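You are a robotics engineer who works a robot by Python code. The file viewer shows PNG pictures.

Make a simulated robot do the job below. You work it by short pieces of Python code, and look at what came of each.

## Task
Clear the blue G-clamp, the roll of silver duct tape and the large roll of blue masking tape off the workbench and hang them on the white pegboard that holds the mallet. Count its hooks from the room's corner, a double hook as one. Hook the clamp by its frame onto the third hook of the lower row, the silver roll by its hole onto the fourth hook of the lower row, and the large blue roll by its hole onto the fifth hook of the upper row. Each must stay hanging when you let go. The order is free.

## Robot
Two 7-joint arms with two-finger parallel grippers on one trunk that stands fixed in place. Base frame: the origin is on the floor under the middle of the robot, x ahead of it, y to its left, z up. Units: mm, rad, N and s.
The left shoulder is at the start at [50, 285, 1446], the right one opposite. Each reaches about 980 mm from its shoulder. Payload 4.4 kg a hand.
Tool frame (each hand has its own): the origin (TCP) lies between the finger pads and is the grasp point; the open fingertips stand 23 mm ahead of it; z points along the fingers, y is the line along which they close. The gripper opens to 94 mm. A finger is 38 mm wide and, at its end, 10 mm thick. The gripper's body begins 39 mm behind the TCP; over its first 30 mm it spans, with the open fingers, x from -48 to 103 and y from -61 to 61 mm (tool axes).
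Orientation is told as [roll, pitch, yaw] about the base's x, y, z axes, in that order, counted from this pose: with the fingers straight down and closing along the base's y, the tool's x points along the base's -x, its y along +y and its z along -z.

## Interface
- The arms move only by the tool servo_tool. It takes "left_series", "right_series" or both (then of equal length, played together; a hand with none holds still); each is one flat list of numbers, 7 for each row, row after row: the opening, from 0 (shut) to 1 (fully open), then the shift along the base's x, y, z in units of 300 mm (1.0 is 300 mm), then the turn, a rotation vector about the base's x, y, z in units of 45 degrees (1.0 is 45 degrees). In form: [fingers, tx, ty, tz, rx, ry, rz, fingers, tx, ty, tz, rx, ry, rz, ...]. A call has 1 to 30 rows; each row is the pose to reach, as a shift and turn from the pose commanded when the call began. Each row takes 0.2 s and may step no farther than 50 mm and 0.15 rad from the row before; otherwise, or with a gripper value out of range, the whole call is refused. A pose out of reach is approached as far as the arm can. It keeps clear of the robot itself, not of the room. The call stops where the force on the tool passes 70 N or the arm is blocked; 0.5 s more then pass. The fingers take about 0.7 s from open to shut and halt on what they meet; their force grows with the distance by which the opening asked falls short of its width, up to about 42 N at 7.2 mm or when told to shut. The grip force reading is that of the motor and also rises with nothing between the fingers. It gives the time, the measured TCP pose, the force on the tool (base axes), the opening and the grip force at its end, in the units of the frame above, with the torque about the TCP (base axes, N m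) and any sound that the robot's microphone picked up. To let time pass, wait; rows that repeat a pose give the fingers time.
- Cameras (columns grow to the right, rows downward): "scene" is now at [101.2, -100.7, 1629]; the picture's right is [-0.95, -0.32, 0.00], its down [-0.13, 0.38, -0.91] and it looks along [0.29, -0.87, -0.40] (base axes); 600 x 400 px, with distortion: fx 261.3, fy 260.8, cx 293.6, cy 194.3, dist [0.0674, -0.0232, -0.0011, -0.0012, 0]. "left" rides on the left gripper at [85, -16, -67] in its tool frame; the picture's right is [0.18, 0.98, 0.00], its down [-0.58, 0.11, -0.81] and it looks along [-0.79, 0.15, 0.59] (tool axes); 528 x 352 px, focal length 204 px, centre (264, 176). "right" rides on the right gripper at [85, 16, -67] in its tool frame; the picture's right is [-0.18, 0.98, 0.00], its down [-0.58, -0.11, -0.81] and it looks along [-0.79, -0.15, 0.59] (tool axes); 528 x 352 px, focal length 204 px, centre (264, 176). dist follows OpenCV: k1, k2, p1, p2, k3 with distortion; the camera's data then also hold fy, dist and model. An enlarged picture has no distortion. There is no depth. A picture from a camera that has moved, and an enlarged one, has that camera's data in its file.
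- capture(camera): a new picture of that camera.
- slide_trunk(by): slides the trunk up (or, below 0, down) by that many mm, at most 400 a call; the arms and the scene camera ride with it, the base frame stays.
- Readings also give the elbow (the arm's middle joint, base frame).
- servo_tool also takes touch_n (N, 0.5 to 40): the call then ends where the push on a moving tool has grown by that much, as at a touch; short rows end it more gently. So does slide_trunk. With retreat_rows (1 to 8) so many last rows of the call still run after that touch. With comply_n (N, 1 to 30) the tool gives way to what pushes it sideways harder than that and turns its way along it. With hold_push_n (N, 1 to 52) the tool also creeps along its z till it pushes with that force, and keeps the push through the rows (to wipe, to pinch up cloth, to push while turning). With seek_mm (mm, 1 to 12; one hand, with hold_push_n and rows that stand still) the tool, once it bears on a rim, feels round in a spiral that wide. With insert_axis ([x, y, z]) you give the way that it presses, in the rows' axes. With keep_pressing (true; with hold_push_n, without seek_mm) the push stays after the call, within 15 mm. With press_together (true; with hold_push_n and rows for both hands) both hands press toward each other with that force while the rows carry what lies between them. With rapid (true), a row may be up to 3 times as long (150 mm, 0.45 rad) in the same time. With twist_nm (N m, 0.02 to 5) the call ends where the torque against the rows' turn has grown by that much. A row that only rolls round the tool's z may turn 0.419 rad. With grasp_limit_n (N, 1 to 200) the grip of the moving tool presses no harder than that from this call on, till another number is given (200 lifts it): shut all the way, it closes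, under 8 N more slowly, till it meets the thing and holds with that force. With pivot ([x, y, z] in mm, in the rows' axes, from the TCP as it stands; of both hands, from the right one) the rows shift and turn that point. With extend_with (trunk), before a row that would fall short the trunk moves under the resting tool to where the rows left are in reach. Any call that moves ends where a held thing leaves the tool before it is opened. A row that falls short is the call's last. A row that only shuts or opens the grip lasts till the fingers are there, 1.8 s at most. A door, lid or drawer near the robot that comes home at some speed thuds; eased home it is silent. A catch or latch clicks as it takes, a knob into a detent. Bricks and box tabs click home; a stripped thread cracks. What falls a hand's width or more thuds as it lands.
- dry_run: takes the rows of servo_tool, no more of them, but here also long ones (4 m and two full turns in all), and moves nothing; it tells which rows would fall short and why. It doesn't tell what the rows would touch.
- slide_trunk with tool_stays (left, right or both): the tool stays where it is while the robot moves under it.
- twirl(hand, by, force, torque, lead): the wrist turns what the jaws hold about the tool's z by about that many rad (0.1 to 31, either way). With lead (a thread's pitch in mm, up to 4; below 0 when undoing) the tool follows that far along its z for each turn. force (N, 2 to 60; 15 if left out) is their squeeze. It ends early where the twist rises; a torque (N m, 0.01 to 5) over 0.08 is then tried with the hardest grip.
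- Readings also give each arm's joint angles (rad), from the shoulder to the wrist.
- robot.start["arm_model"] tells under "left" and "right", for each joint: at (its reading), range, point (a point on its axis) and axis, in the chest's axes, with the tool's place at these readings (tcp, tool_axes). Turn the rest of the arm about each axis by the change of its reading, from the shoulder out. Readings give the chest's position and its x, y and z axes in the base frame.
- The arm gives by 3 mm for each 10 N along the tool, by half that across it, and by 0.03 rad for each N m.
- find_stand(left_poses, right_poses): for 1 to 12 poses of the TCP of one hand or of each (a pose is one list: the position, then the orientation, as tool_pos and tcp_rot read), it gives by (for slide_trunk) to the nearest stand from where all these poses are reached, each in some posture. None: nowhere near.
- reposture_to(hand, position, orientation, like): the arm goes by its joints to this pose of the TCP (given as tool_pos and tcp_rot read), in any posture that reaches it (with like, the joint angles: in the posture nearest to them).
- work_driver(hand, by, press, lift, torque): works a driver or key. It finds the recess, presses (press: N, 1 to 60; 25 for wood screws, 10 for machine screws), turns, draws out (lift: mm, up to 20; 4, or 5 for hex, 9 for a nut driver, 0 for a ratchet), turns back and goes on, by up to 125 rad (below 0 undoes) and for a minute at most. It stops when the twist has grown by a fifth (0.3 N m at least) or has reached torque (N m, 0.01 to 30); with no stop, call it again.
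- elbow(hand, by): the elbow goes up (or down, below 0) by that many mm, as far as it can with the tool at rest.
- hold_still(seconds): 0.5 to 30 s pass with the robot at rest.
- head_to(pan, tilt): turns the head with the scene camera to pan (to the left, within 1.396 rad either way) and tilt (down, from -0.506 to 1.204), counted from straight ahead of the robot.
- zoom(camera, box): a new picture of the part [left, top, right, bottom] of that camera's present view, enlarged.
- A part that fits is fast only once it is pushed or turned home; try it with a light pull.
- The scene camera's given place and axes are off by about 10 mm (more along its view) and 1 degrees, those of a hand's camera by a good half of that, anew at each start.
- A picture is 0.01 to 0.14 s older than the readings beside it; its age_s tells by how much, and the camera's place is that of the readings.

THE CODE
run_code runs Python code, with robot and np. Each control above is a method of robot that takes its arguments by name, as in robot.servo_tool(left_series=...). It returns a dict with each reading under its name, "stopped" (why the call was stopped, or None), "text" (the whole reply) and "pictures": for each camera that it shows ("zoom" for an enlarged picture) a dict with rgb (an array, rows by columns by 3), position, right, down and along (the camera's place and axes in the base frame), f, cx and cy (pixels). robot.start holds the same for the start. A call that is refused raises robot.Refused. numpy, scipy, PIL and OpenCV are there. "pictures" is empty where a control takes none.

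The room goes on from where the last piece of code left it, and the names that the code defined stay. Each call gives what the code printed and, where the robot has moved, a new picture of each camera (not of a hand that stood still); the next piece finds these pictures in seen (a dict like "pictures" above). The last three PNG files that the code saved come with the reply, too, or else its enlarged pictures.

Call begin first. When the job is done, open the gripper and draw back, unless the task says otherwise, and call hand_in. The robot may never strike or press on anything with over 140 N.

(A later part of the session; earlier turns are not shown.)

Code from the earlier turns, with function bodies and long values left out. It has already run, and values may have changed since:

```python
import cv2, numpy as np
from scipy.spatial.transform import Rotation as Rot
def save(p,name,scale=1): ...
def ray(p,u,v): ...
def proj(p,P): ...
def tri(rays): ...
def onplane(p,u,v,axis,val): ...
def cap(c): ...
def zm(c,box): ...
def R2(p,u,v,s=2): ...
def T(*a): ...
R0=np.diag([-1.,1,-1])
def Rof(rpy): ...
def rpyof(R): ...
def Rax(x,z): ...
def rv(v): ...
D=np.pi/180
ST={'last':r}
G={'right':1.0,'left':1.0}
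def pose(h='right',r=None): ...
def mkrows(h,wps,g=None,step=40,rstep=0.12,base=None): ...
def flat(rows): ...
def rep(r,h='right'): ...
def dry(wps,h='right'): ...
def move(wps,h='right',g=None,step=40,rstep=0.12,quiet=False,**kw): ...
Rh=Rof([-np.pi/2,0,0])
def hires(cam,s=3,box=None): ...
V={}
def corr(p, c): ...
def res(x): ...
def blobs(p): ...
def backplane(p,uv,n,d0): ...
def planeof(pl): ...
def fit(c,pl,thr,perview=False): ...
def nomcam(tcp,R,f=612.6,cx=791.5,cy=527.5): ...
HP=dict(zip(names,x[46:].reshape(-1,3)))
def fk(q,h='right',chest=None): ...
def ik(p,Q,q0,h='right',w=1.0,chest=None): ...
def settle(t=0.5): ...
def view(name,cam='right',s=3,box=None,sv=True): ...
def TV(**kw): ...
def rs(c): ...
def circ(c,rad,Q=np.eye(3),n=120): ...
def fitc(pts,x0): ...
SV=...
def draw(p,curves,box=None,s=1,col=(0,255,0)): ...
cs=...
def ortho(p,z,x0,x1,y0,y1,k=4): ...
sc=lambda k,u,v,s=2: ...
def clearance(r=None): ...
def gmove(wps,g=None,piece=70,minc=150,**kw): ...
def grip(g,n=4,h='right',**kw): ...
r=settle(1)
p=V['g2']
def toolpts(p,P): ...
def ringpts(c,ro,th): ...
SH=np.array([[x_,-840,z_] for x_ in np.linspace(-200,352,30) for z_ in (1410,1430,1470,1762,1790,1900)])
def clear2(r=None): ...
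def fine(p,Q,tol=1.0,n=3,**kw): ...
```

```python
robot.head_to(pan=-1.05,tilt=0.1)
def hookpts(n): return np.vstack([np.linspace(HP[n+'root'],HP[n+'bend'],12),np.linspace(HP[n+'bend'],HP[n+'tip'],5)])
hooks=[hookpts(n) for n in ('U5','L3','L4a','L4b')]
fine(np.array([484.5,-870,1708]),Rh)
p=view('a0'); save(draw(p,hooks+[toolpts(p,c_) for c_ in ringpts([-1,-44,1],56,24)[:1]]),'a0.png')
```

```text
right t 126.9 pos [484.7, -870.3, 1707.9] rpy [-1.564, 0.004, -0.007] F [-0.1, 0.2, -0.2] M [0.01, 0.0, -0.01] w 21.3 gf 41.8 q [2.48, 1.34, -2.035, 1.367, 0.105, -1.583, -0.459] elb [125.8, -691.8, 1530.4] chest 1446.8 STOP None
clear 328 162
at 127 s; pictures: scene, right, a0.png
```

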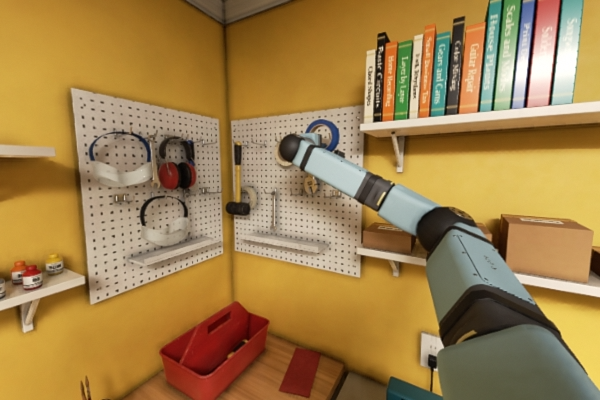

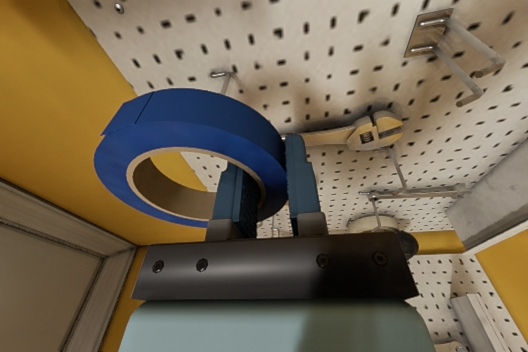

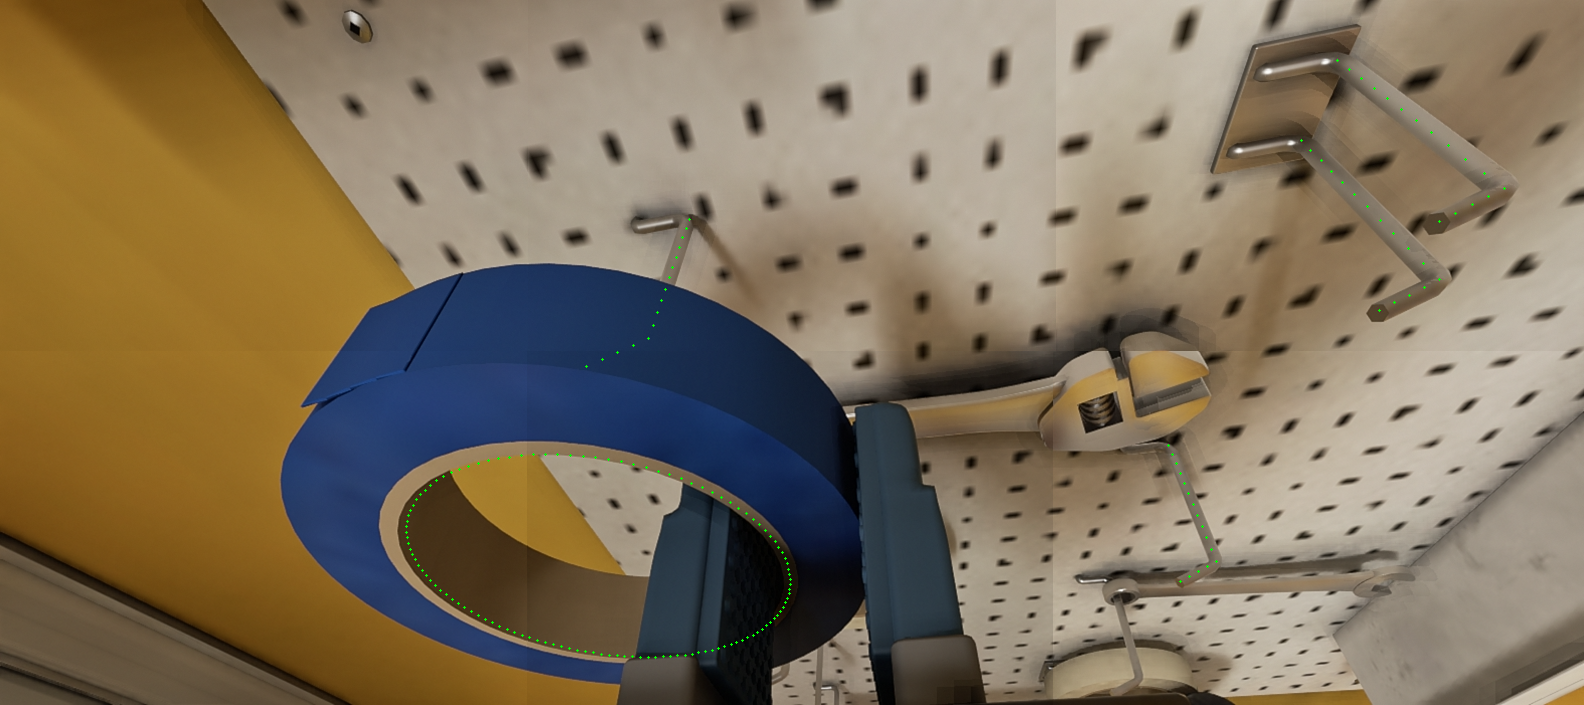

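```python
r=move([((485,-962,1708),Rh)],step=10,touch_n=4); print(clear2())
p=view('a1'); save(draw(p,hooks),'a1.png')
```

```text
right t 131.6 pos [485.4, -962.7, 1707.7] rpy [-1.571, 0.0, 0.0] F [0.3, -0.4, -0.5] M [0.06, 0.0, 0.01] w 21.3 gf 42.3 q [2.438, 1.302, -2.033, 1.087, 0.122, -1.33, -0.445] elb [140.7, -684.2, 1539.4] chest 1447.6 STOP None
   >> ["right joints allow a turn about the tool's z of: [3.491, -2.618]"]
125
at 132 s; pictures: scene, right, a1.png
```

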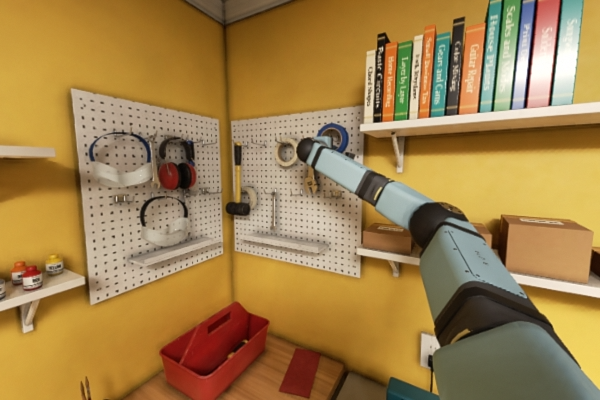

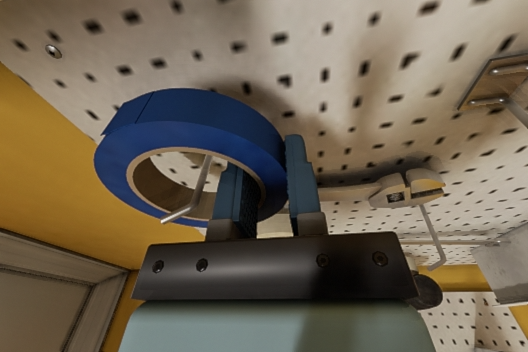

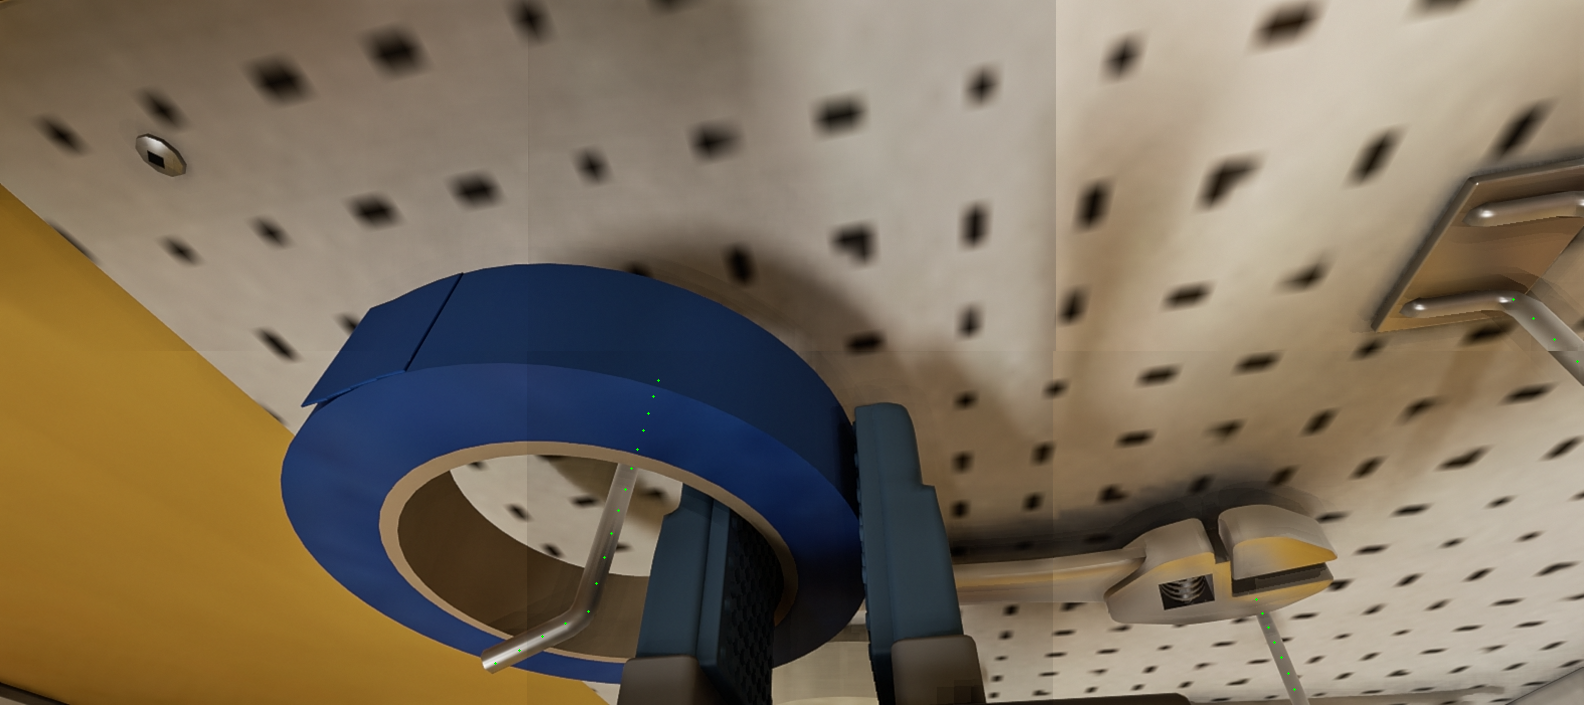

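```python
r=move([((485.5,-963,1683),Rh),((486,-984,1683),Rh)],step=8,touch_n=4); print(clear2())
if not r['stopped']:
    r=move([((486,-984,1670),Rh)],step=1.5,touch_n=2)
r=settle(1);rep(r)
p=view('a2'); save(draw(p,hooks),'a2.png')
```

```text
right t 134.3 pos [485.7, -984.4, 1683.3] rpy [-1.571, 0.0, 0.0] F [-0.5, 0.2, -0.5] M [0.01, 0.0, 0.01] w 21.3 gf 41.9 q [2.454, 1.302, -2.114, 1.037, 0.143, -1.271, -0.398] elb [137.9, -687.3, 1533.7] chest 1442.8 STOP None
   >> ["right joints allow a turn about the tool's z of: [3.491, -2.618]"]
133
right t 136.6 pos [485.9, -983.7, 1674.1] rpy [-1.571, 0.0, 0.0] F [0.6, -0.4, 0.4] M [0.04, 0.01, -0.01] w 21.3 gf 41.7 q [2.44, 1.314, -2.112, 1.052, 0.136, -1.276, -0.382] elb [138.8, -684.6, 1528.7] chest 1442.8 STOP stopped in row 9 (right hand): the force on the tool changed by as much as was asked; the commanded pose now lies on the row's line, as far along as the tool got
   >> ["right joints allow a turn about the tool's z of: [3.491, -2.618]", "stopped in row 9 (right hand): the force on the tool changed by as much as was asked; the commanded pose now lies on the row's line, as far along as the tool got"]
right t 137.6 pos [485.9, -983.7, 1674.1] rpy [-1.571, 0.0, 0.0] F [1.2, 0.7, 0.7] M [-0.03, 0.02, 0.02] w 21.3 gf 41.6 q [2.44, 1.314, -2.112, 1.052, 0.134, -1.276, -0.382] elb [138.8, -684.6, 1528.7] chest 1442.8 STOP None
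at 138 s; pictures: scene, right, a2.png
```

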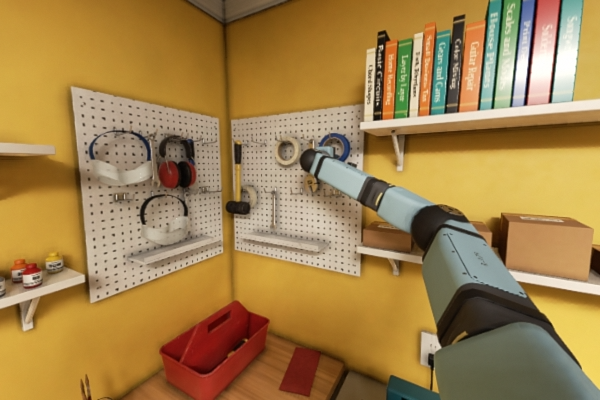

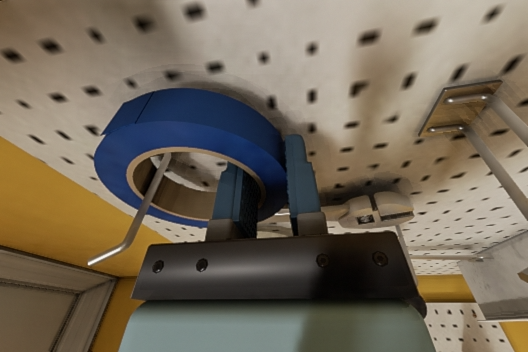

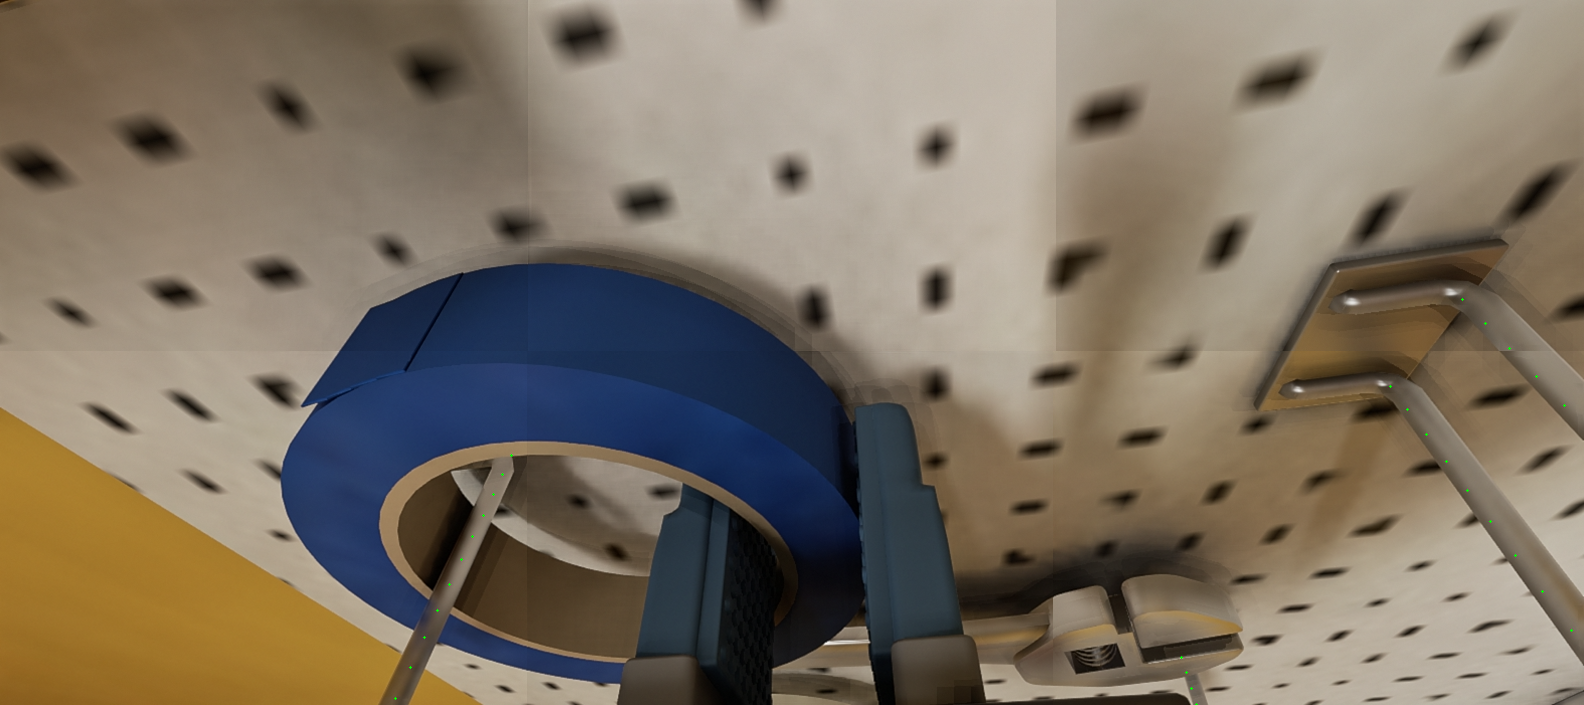

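```python
grip(0.30,4); grip(0.48,4)
r=move([((486,-930,1674),Rh)],step=6,touch_n=3)
if not r['stopped']: r=move([((490,-800,1674),Rh)],step=25)
settle(2); view('a3');
```

```text
right t 139.3 pos [485.9, -983.7, 1674.1] rpy [-1.571, 0.0, 0.0] F [-0.4, -0.3, 0.0] M [0.0, -0.02, 0.0] w 28.4 gf 0.1 q [2.44, 1.314, -2.112, 1.052, 0.134, -1.276, -0.382] elb [138.8, -684.6, 1528.7] chest 1442.8 STOP None
   >> ["right joints allow a turn about the tool's z of: [3.491, -2.618]"]
right t 140.5 pos [485.9, -983.7, 1674.1] rpy [-1.571, 0.0, 0.0] F [0.3, -0.1, 0.1] M [0.01, 0.0, 0.03] w 45.2 gf 0.1 q [2.44, 1.314, -2.112, 1.052, 0.134, -1.276, -0.382] elb [138.8, -684.6, 1528.7] chest 1442.8 STOP None
   >> ["right joints allow a turn about the tool's z of: [3.491, -2.618]"]
right t 143.1 pos [484.5, -930.1, 1673.2] rpy [-1.575, 0.002, 0.001] F [-1.1, 0.6, -0.1] M [0.04, -0.02, -0.01] w 45.2 gf 0.1 q [2.452, 1.361, -2.073, 1.244, 0.099, -1.428, -0.4] elb [125.3, -691.7, 1518.1] chest 1442.8 STOP None
   >> ["right joints allow a turn about the tool's z of: [3.491, -2.618]"]
right t 144.9 pos [490.7, -802.1, 1673.6] rpy [-1.572, -0.003, 0.001] F [1.0, -0.3, 1.0] M [0.02, -0.01, -0.02] w 45.2 gf 0.1 q [2.445, 1.358, -2.04, 1.562, 0.096, -1.751, -0.396] elb [124.4, -694.0, 1518.3] chest 1443.5 STOP None
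   >> ["right joints allow a turn about the tool's z of: [3.491, -2.618]"]
at 147 s; pictures: scene, right, a3.png
```

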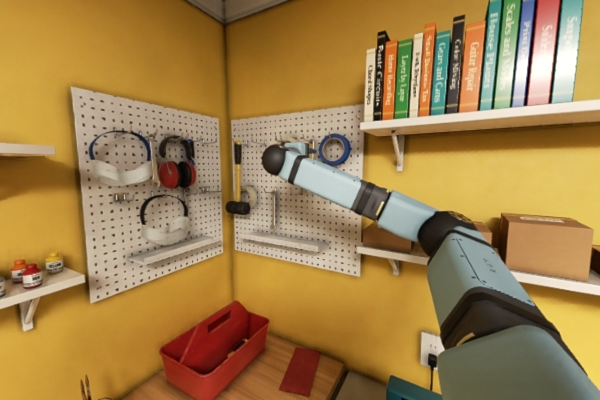

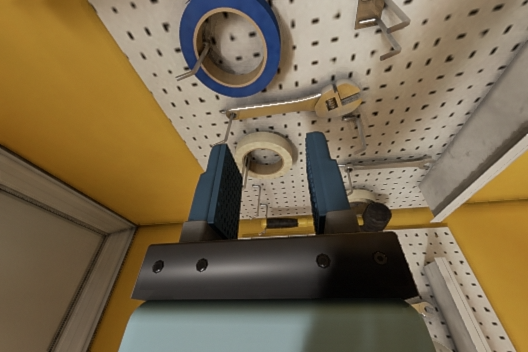

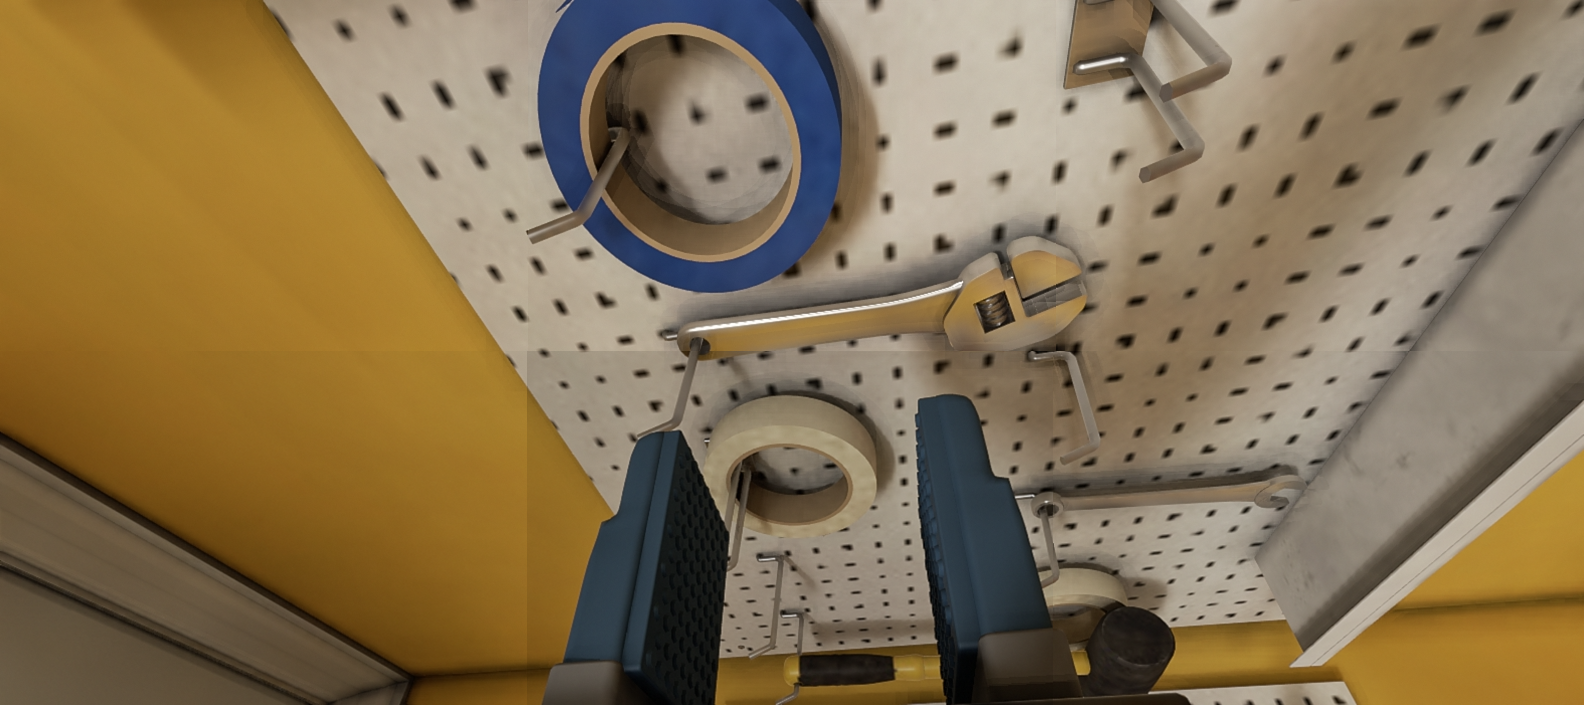

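```python
robot.head_to(pan=-0.8,tilt=0.6)
ys=75*D; Rs=Rof([0,0,ys]); ps=np.array([SV[0]-45*np.sin(ys),SV[1]+45*np.cos(ys),923]); print(ps)
gmove([((560,-740,1450),Rof([-0.9,0,0])),((560,-580,1250),R0),((ps[0]+10,ps[1]-10,1170),Rs),((ps[0],ps[1],1010),Rs)],g=0.55,piece=60,minc=170)
p=view('g3'); save(draw(p,cs),'g3.png')
```

```text
[ 487.72 -382.31  923.  ]
   [503.9, -788.2, 1627.9] elb [133.6, -689.4, 1518.4] clear 320 w 51.3
   [517.9, -778.0, 1585.3] elb [141.1, -690.8, 1515.6] clear 318 w 51.3
   [532.0, -765.1, 1539.8] elb [145.6, -686.0, 1517.2] clear 317 w 51.3
   [546.2, -751.2, 1494.1] elb [159.7, -685.1, 1513.3] clear 315 w 51.3
   [562.6, -739.9, 1449.9] elb [167.9, -683.4, 1507.5] clear 314 w 51.3
   [559.2, -705.7, 1408.7] elb [171.5, -686.1, 1496.9] clear 307 w 51.3
   [562.4, -675.8, 1371.6] elb [174.1, -684.3, 1496.2] clear 305 w 51.3
   [561.1, -645.1, 1331.6] elb [172.6, -684.0, 1485.8] clear 298 w 51.3
   [562.1, -611.8, 1286.6] elb [177.4, -686.7, 1477.4] clear 293 w 51.3
   [560.2, -583.5, 1250.9] elb [178.0, -683.7, 1467.6] clear 282 w 51.3
   [544.3, -535.4, 1231.7] elb [182.0, -682.1, 1468.1] clear 270 w 51.3
   [528.9, -487.8, 1211.5] elb [190.4, -680.3, 1467.8] clear 261 w 51.3
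   [512.7, -438.3, 1188.3] elb [208.2, -673.1, 1460.7] clear 252 w 51.3
   [498.2, -393.5, 1169.2] elb [233.5, -661.6, 1463.7] clear 252 w 51.3
   [491.9, -387.1, 1116.6] elb [246.5, -658.1, 1444.3] clear 225 w 51.3
   [492.0, -387.6, 1064.0] elb [263.4, -648.3, 1424.0] clear 201 w 51.3
   [487.6, -380.4, 1009.9] elb [283.7, -631.2, 1405.2] clear 184 w 51.3
right t 165.5 pos [487.7, -380.3, 1009.8] rpy [0.0, -0.001, 1.309] F [0.3, 0.0, 0.0] M [0.02, 0.02, -0.05] w 51.3 gf 0.1 q [1.468, 1.012, -2.152, 1.855, 1.295, -0.953, -0.363] elb [283.7, -631.2, 1405.2] chest 1443.5 STOP None
at 166 s; pictures: scene, right, g3.png
```

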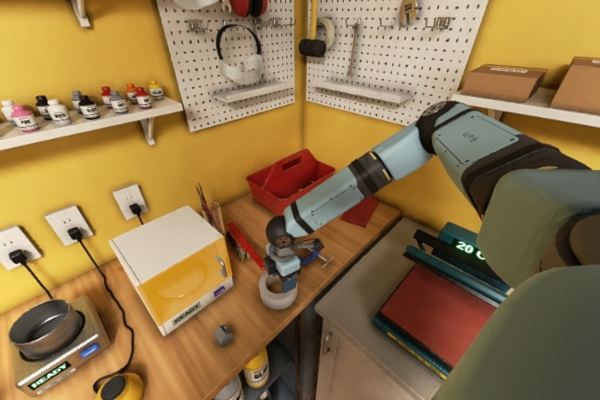

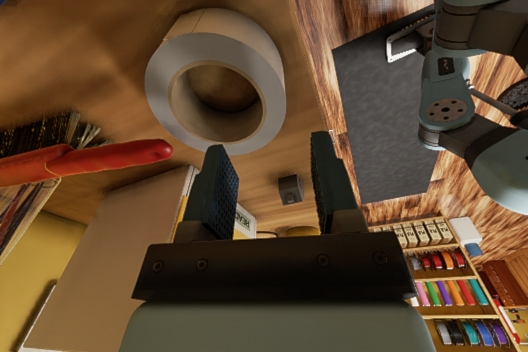

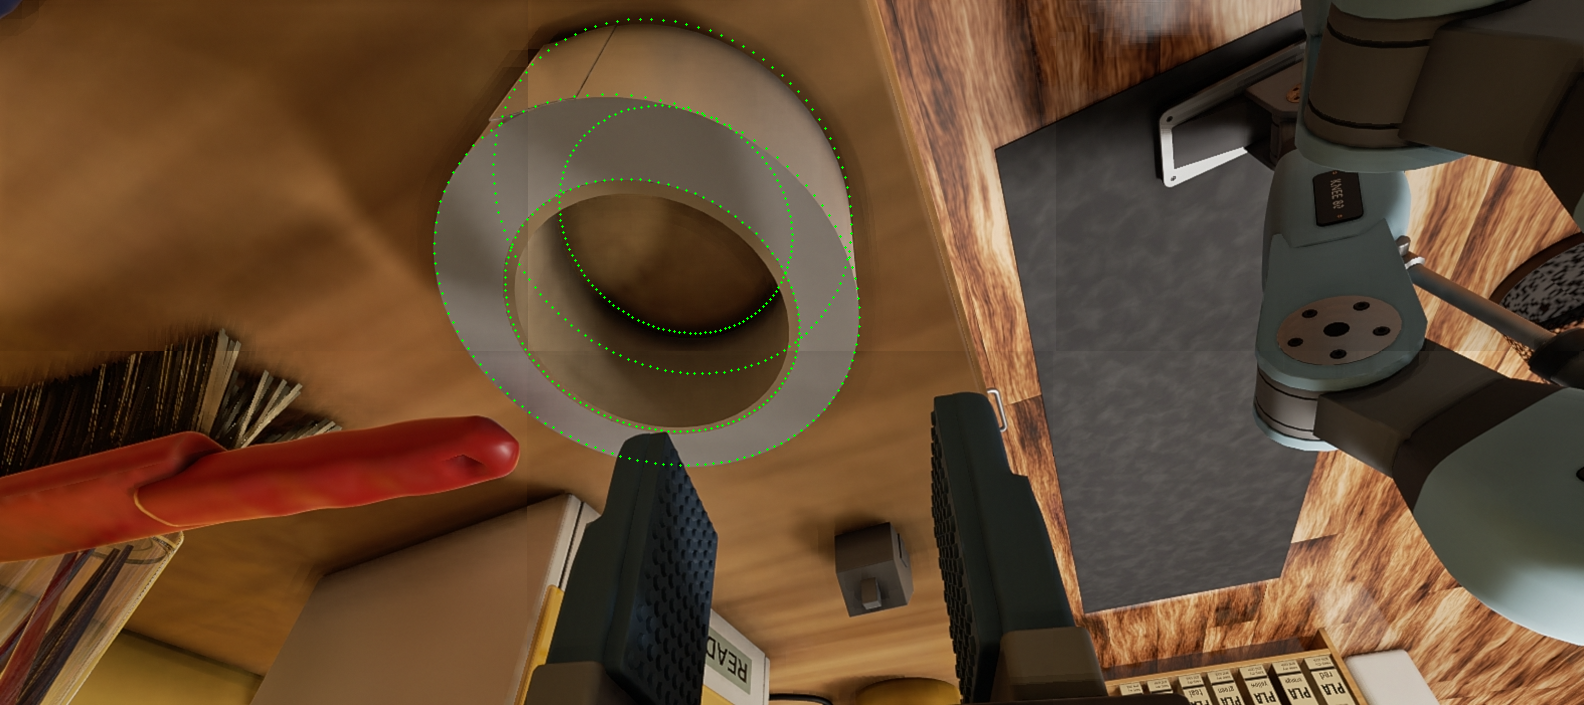

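```python
print('brush',TV(t0=(1208,440),t1=(905,483),g3=(468,463)))
gmove([((ps[0],ps[1],960),Rs)],minc=150)
fine(np.array([ps[0],ps[1],960]),Rs)
r=move([(ps,Rs)],step=5,touch_n=4); print(clearance())
assert not r['stopped']
grip(0.33,3); grip(0.0,5)
p=view('g4'); save(draw(p,[toolpts(p,c_) for c_ in ringpts([0,-45,-5],57.5,48)]),'g4.png')
```

```text
brush (array([ 595.9, -392.2,  953.8]), [0.5, 0.3, 0.3])
   [487.4, -383.2, 962.0] elb [296.9, -616.9, 1385.4] clear 164 w 51.3
right t 168.0 pos [487.5, -383.2, 961.8] rpy [0.0, -0.001, 1.309] F [-0.7, 0.7, 0.4] M [-0.03, -0.01, 0.0] w 51.3 gf 0.1 q [1.375, 0.967, -2.15, 1.77, 1.257, -0.878, -0.36] elb [296.9, -616.9, 1385.4] chest 1443.5 STOP None
right t 171.5 pos [487.8, -380.7, 958.8] rpy [0.003, -0.004, 1.309] F [-0.1, 0.4, 0.4] M [0.04, -0.02, 0.0] w 51.3 gf 0.0 q [1.37, 0.962, -2.149, 1.77, 1.251, -0.88, -0.354] elb [298.3, -617.9, 1378.3] chest 1443.5 STOP None
clear 164 222
right t 173.6 pos [486.7, -383.7, 925.3] rpy [-0.005, 0.002, 1.312] F [0.0, -0.3, -1.0] M [0.01, 0.01, 0.0] w 51.3 gf 0.1 q [1.304, 0.923, -2.147, 1.7, 1.22, -0.831, -0.346] elb [305.4, -611.0, 1359.0] chest 1443.5 STOP None
   >> ["right joints allow a turn about the tool's z of: [3.491, -2.793]"]
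151.9615156204568
right t 174.5 pos [486.7, -383.7, 925.3] rpy [-0.005, 0.002, 1.312] F [0.5, -0.5, 0.1] M [-0.02, 0.0, 0.01] w 31.5 gf 0.0 q [1.304, 0.923, -2.147, 1.7, 1.22, -0.831, -0.344] elb [305.4, -611.0, 1359.0] chest 1443.5 STOP None
   >> ["right joints allow a turn about the tool's z of: [3.491, -2.793]"]
right t 175.9 pos [486.7, -383.7, 925.3] rpy [-0.005, 0.002, 1.312] F [-0.5, -1.3, 0.6] M [0.09, 0.04, 0.03] w 22.9 gf 42.2 q [1.304, 0.925, -2.147, 1.7, 1.222, -0.829, -0.346] elb [305.4, -611.0, 1359.0] chest 1443.5 STOP None
   >> ["right joints allow a turn about the tool's z of: [3.491, -2.793]"]
at 176 s; pictures: scene, right, g4.png
```

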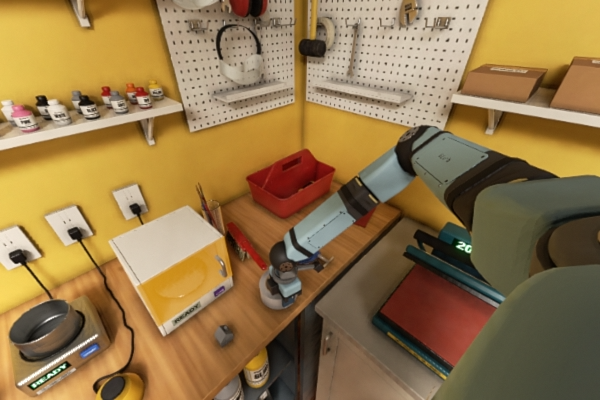

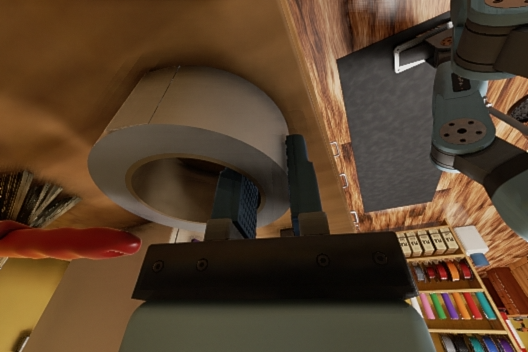

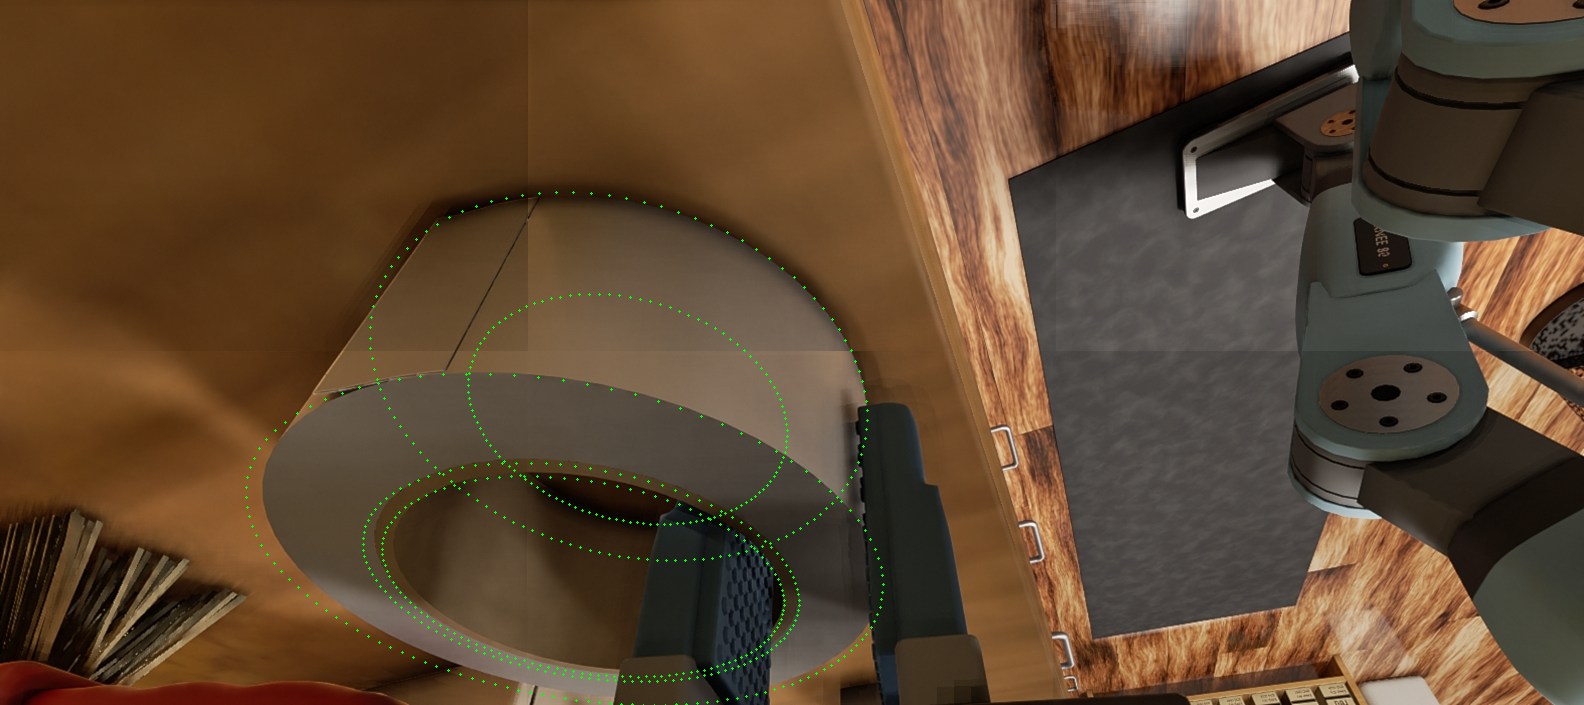

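```python
r=move([((484,-383.7,930),Rs),((455,-383.7,932),Rs),((455,-383.7,990),Rs)],step=8); print(clearance())
r=settle(1); rep(r)
p=view('g5'); save(draw(p,[toolpts(p,c_) for c_ in ringpts([0,-45,-2.5],57,48)]),'g5.png')
```

```text
right t 179.4 pos [455.4, -384.5, 988.1] rpy [0.003, 0.001, 1.305] F [0.6, -0.5, -2.5] M [0.03, 0.13, 0.0] w 22.5 gf 42.1 q [1.395, 1.051, -2.14, 1.899, 1.197, -0.935, -0.305] elb [267.7, -639.1, 1394.1] chest 1444.5 STOP None
   >> ["right joints allow a turn about the tool's z of: [3.316, -2.793]"]
156.91028041265636
right t 180.4 pos [455.4, -384.7, 987.8] rpy [0.003, 0.001, 1.305] F [-0.3, 0.0, -2.5] M [0.01, 0.14, -0.02] w 22.5 gf 42.2 q [1.395, 1.049, -2.14, 1.897, 1.197, -0.935, -0.305] elb [268.4, -637.6, 1394.4] chest 1444.5 STOP None
at 181 s; pictures: scene, right, g5.png
```

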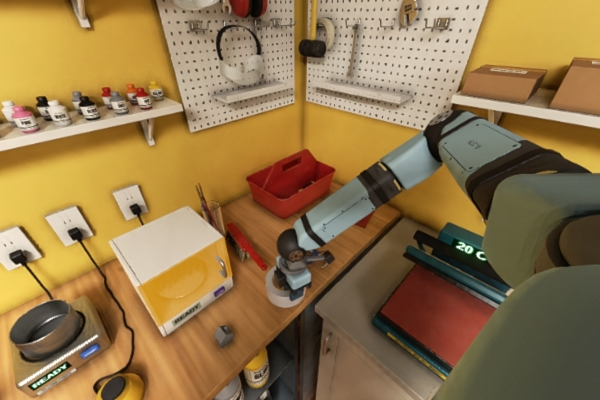

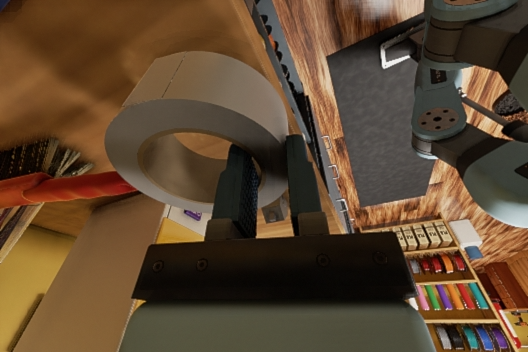

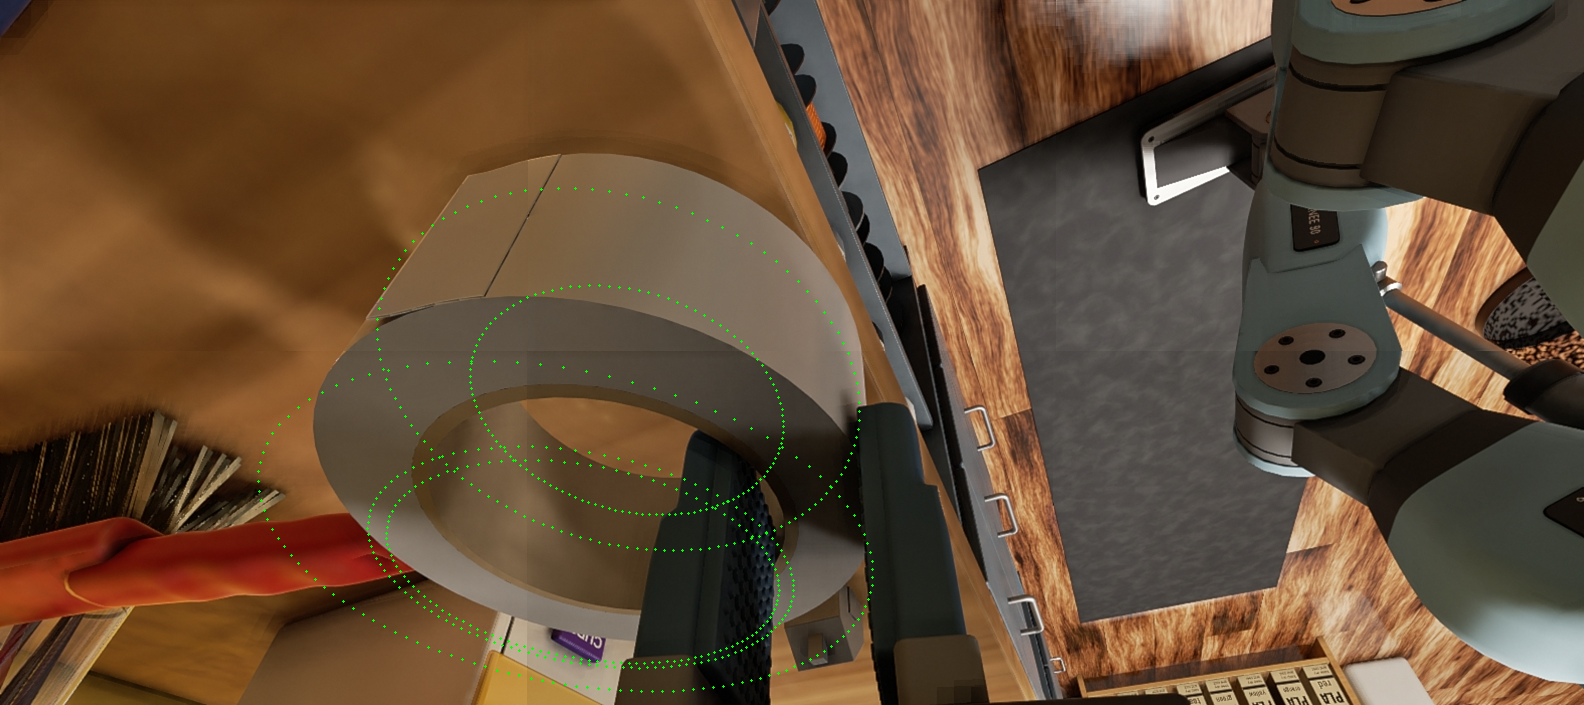

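```python
r=move([((469,-384,960),Rs)],step=10)
r=move([((469,-384,922),Rs)],step=4,touch_n=4); print(clearance())
p=view('g6'); save(draw(p,[toolpts(p,c_) for c_ in ringpts([0,-45,-2.5],57,48)]),'g6.png')
```

```text
right t 182.2 pos [469.5, -383.2, 959.7] rpy [-0.007, -0.001, 1.305] F [0.0, -0.1, -1.5] M [0.02, 0.1, 0.02] w 22.5 gf 41.6 q [1.374, 0.993, -2.162, 1.822, 1.203, -0.88, -0.305] elb [287.4, -625.3, 1381.6] chest 1440.8 STOP None
   >> ["right joints allow a turn about the tool's z of: [3.316, -2.793]"]
right t 184.1 pos [469.2, -381.8, 942.2] rpy [-0.001, -0.002, 1.311] F [-0.5, -0.1, -3.7] M [0.0, 0.09, 0.0] w 22.5 gf 42.2 q [1.337, 0.972, -2.159, 1.787, 1.192, -0.855, -0.314] elb [290.9, -622.4, 1370.5] chest 1440.8 STOP stopped in row 7 (right hand): the force on the tool changed by as much as was asked; the commanded pose now lies on the row's line, as far along as the tool got
   >> ["right joints allow a turn about the tool's z of: [3.491, -2.793]", "stopped in row 7 (right hand): the force on the tool changed by as much as was asked; the commanded pose now lies on the row's line, as far along as the tool got"]
147.99603718471798
at 185 s; pictures: scene, right, g6.png
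```

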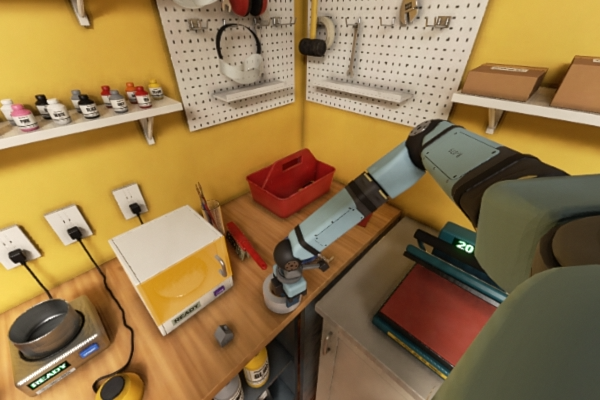

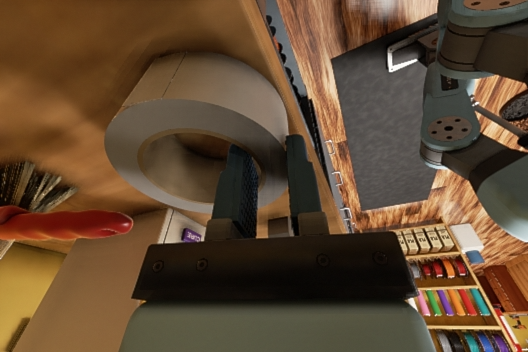

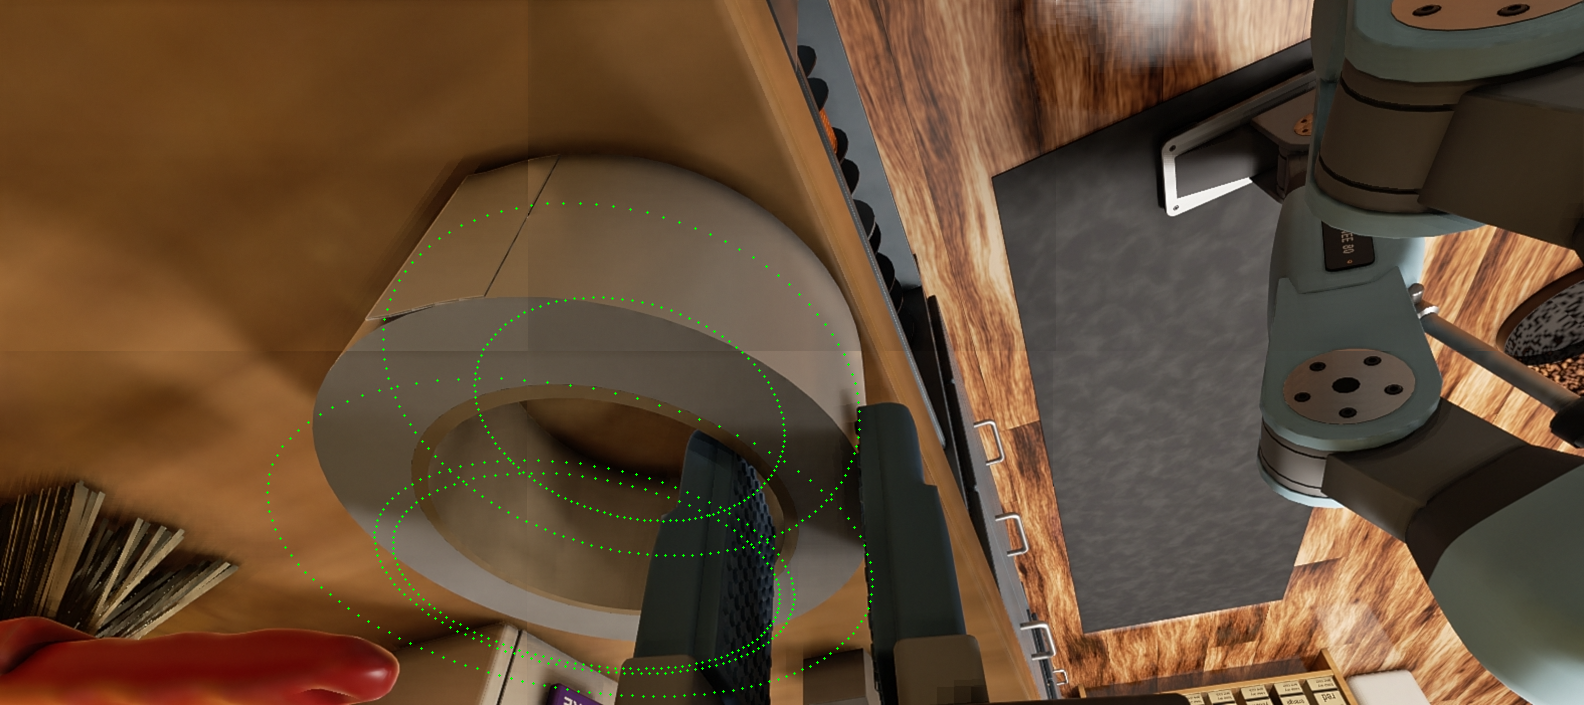

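```python
grip(0.30,4); grip(0.5,4)
p=view('g7')
save(draw(p,[circ([512.5,-393.5,928],41),circ([512.5,-393.5,928],57.5),circ([512.5,-393.5,880],57.5)]),'g7.png')
print(ST['last']['right_tool_pos'])
```

```text
right t 185.7 pos [469.3, -381.8, 942.3] rpy [0.0, -0.002, 1.311] F [0.3, -0.5, 0.1] M [0.01, -0.01, 0.0] w 28.2 gf 0.0 q [1.337, 0.972, -2.159, 1.785, 1.196, -0.855, -0.318] elb [290.9, -622.4, 1370.5] chest 1440.8 STOP None
   >> ["right joints allow a turn about the tool's z of: [3.491, -2.793]"]
right t 187.1 pos [469.2, -381.9, 942.3] rpy [0.0, -0.002, 1.311] F [0.0, -0.1, -1.0] M [0.0, 0.01, -0.03] w 47.0 gf 0.1 q [1.337, 0.972, -2.159, 1.785, 1.196, -0.855, -0.318] elb [290.9, -622.4, 1370.5] chest 1440.8 STOP None
   >> ["right joints allow a turn about the tool's z of: [3.491, -2.793]"]
[469.3, -381.9, 942.3]
at 188 s; pictures: scene, right, g7.png
```

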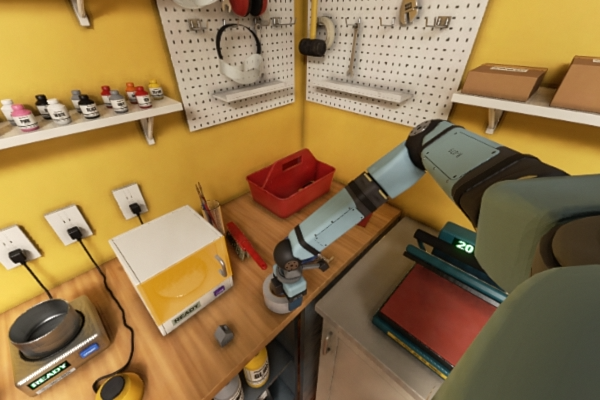

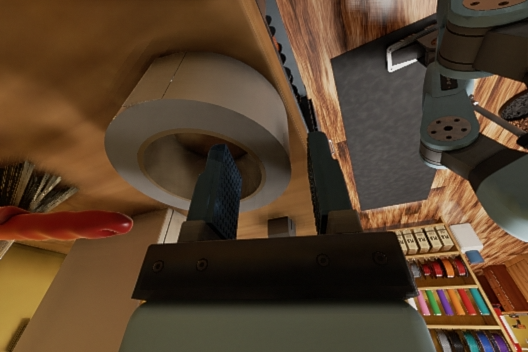

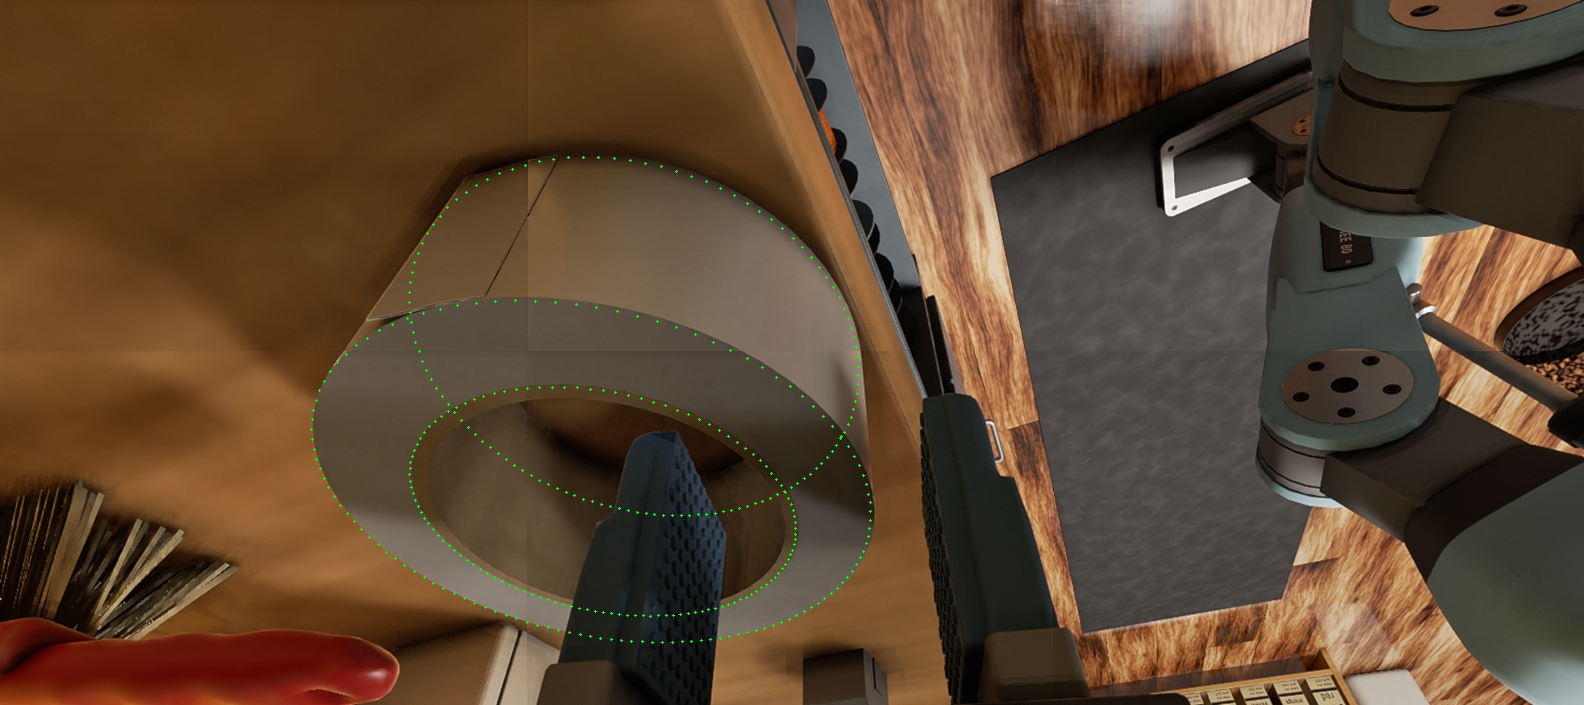

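```python
r=move([((469.2,-381.9,912),Rs)],step=4,touch_n=4); print(clearance())
assert not r['stopped']
grip(0.33,3); grip(0.0,6)
ims=[cap('right')['rgb'][40:240,60:340]]
for z_ in (916,925,945):
    r=move([((469.2,-381.9,z_),Rs)],step=3,quiet=True); r=settle(1); rep(r)
    ims.append(cap('right')['rgb'][40:240,60:340])
save(np.vstack([np.hstack(ims[:2]),np.hstack(ims[2:])]),'slip.png',2.5)
```

```text
right t 189.6 pos [469.6, -383.6, 912.2] rpy [0.0, -0.002, 1.311] F [0.2, -0.3, -0.1] M [0.0, 0.03, -0.01] w 47.0 gf 0.0 q [1.281, 0.935, -2.155, 1.723, 1.182, -0.812, -0.318] elb [297.6, -614.1, 1354.7] chest 1440.8 STOP None
   >> ["right joints allow a turn about the tool's z of: [3.491, -2.793]"]
138.98974820239496
right t 190.6 pos [469.6, -383.6, 912.1] rpy [-0.001, -0.001, 1.303] F [-0.5, 0.4, 0.4] M [-0.02, -0.02, -0.02] w 31.1 gf 0.1 q [1.279, 0.937, -2.154, 1.721, 1.182, -0.813, -0.309] elb [297.6, -614.1, 1354.7] chest 1440.8 STOP None
   >> ["right joints allow a turn about the tool's z of: [3.491, -2.793]"]
right t 192.2 pos [469.6, -383.7, 912.1] rpy [-0.001, -0.001, 1.305] F [-1.4, -0.7, 0.6] M [0.05, -0.15, 0.0] w 23.0 gf 41.6 q [1.279, 0.937, -2.154, 1.721, 1.182, -0.813, -0.309] elb [297.6, -614.1, 1354.7] chest 1440.8 STOP None
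   >> ["right joints allow a turn about the tool's z of: [3.491, -2.793]"]
right t 193.8 pos [468.1, -380.6, 914.9] rpy [0.007, 0.006, 1.313] F [0.1, -0.6, -2.6] M [0.04, 0.11, -0.04] w 23.0 gf 41.5 q [1.285, 0.934, -2.154, 1.726, 1.19, -0.827, -0.318] elb [300.8, -611.7, 1356.4] chest 1440.8 STOP None
right t 195.9 pos [469.1, -382.1, 925.5] rpy [-0.002, -0.005, 1.313] F [-0.1, 0.7, -2.2] M [0.04, 0.09, 0.01] w 23.0 gf 42.3 q [1.299, 0.955, -2.147, 1.752, 1.183, -0.833, -0.316] elb [292.5, -619.6, 1360.2] chest 1440.8 STOP None
right t 198.6 pos [468.8, -381.6, 944.9] rpy [-0.005, -0.003, 1.303] F [0.9, -0.1, -3.0] M [0.02, 0.11, -0.01] w 23.0 gf 41.9 q [1.326, 0.979, -2.136, 1.794, 1.183, -0.871, -0.304] elb [287.9, -624.9, 1368.1] chest 1440.8 STOP None
at 199 s; pictures: scene, right, slip.png
```

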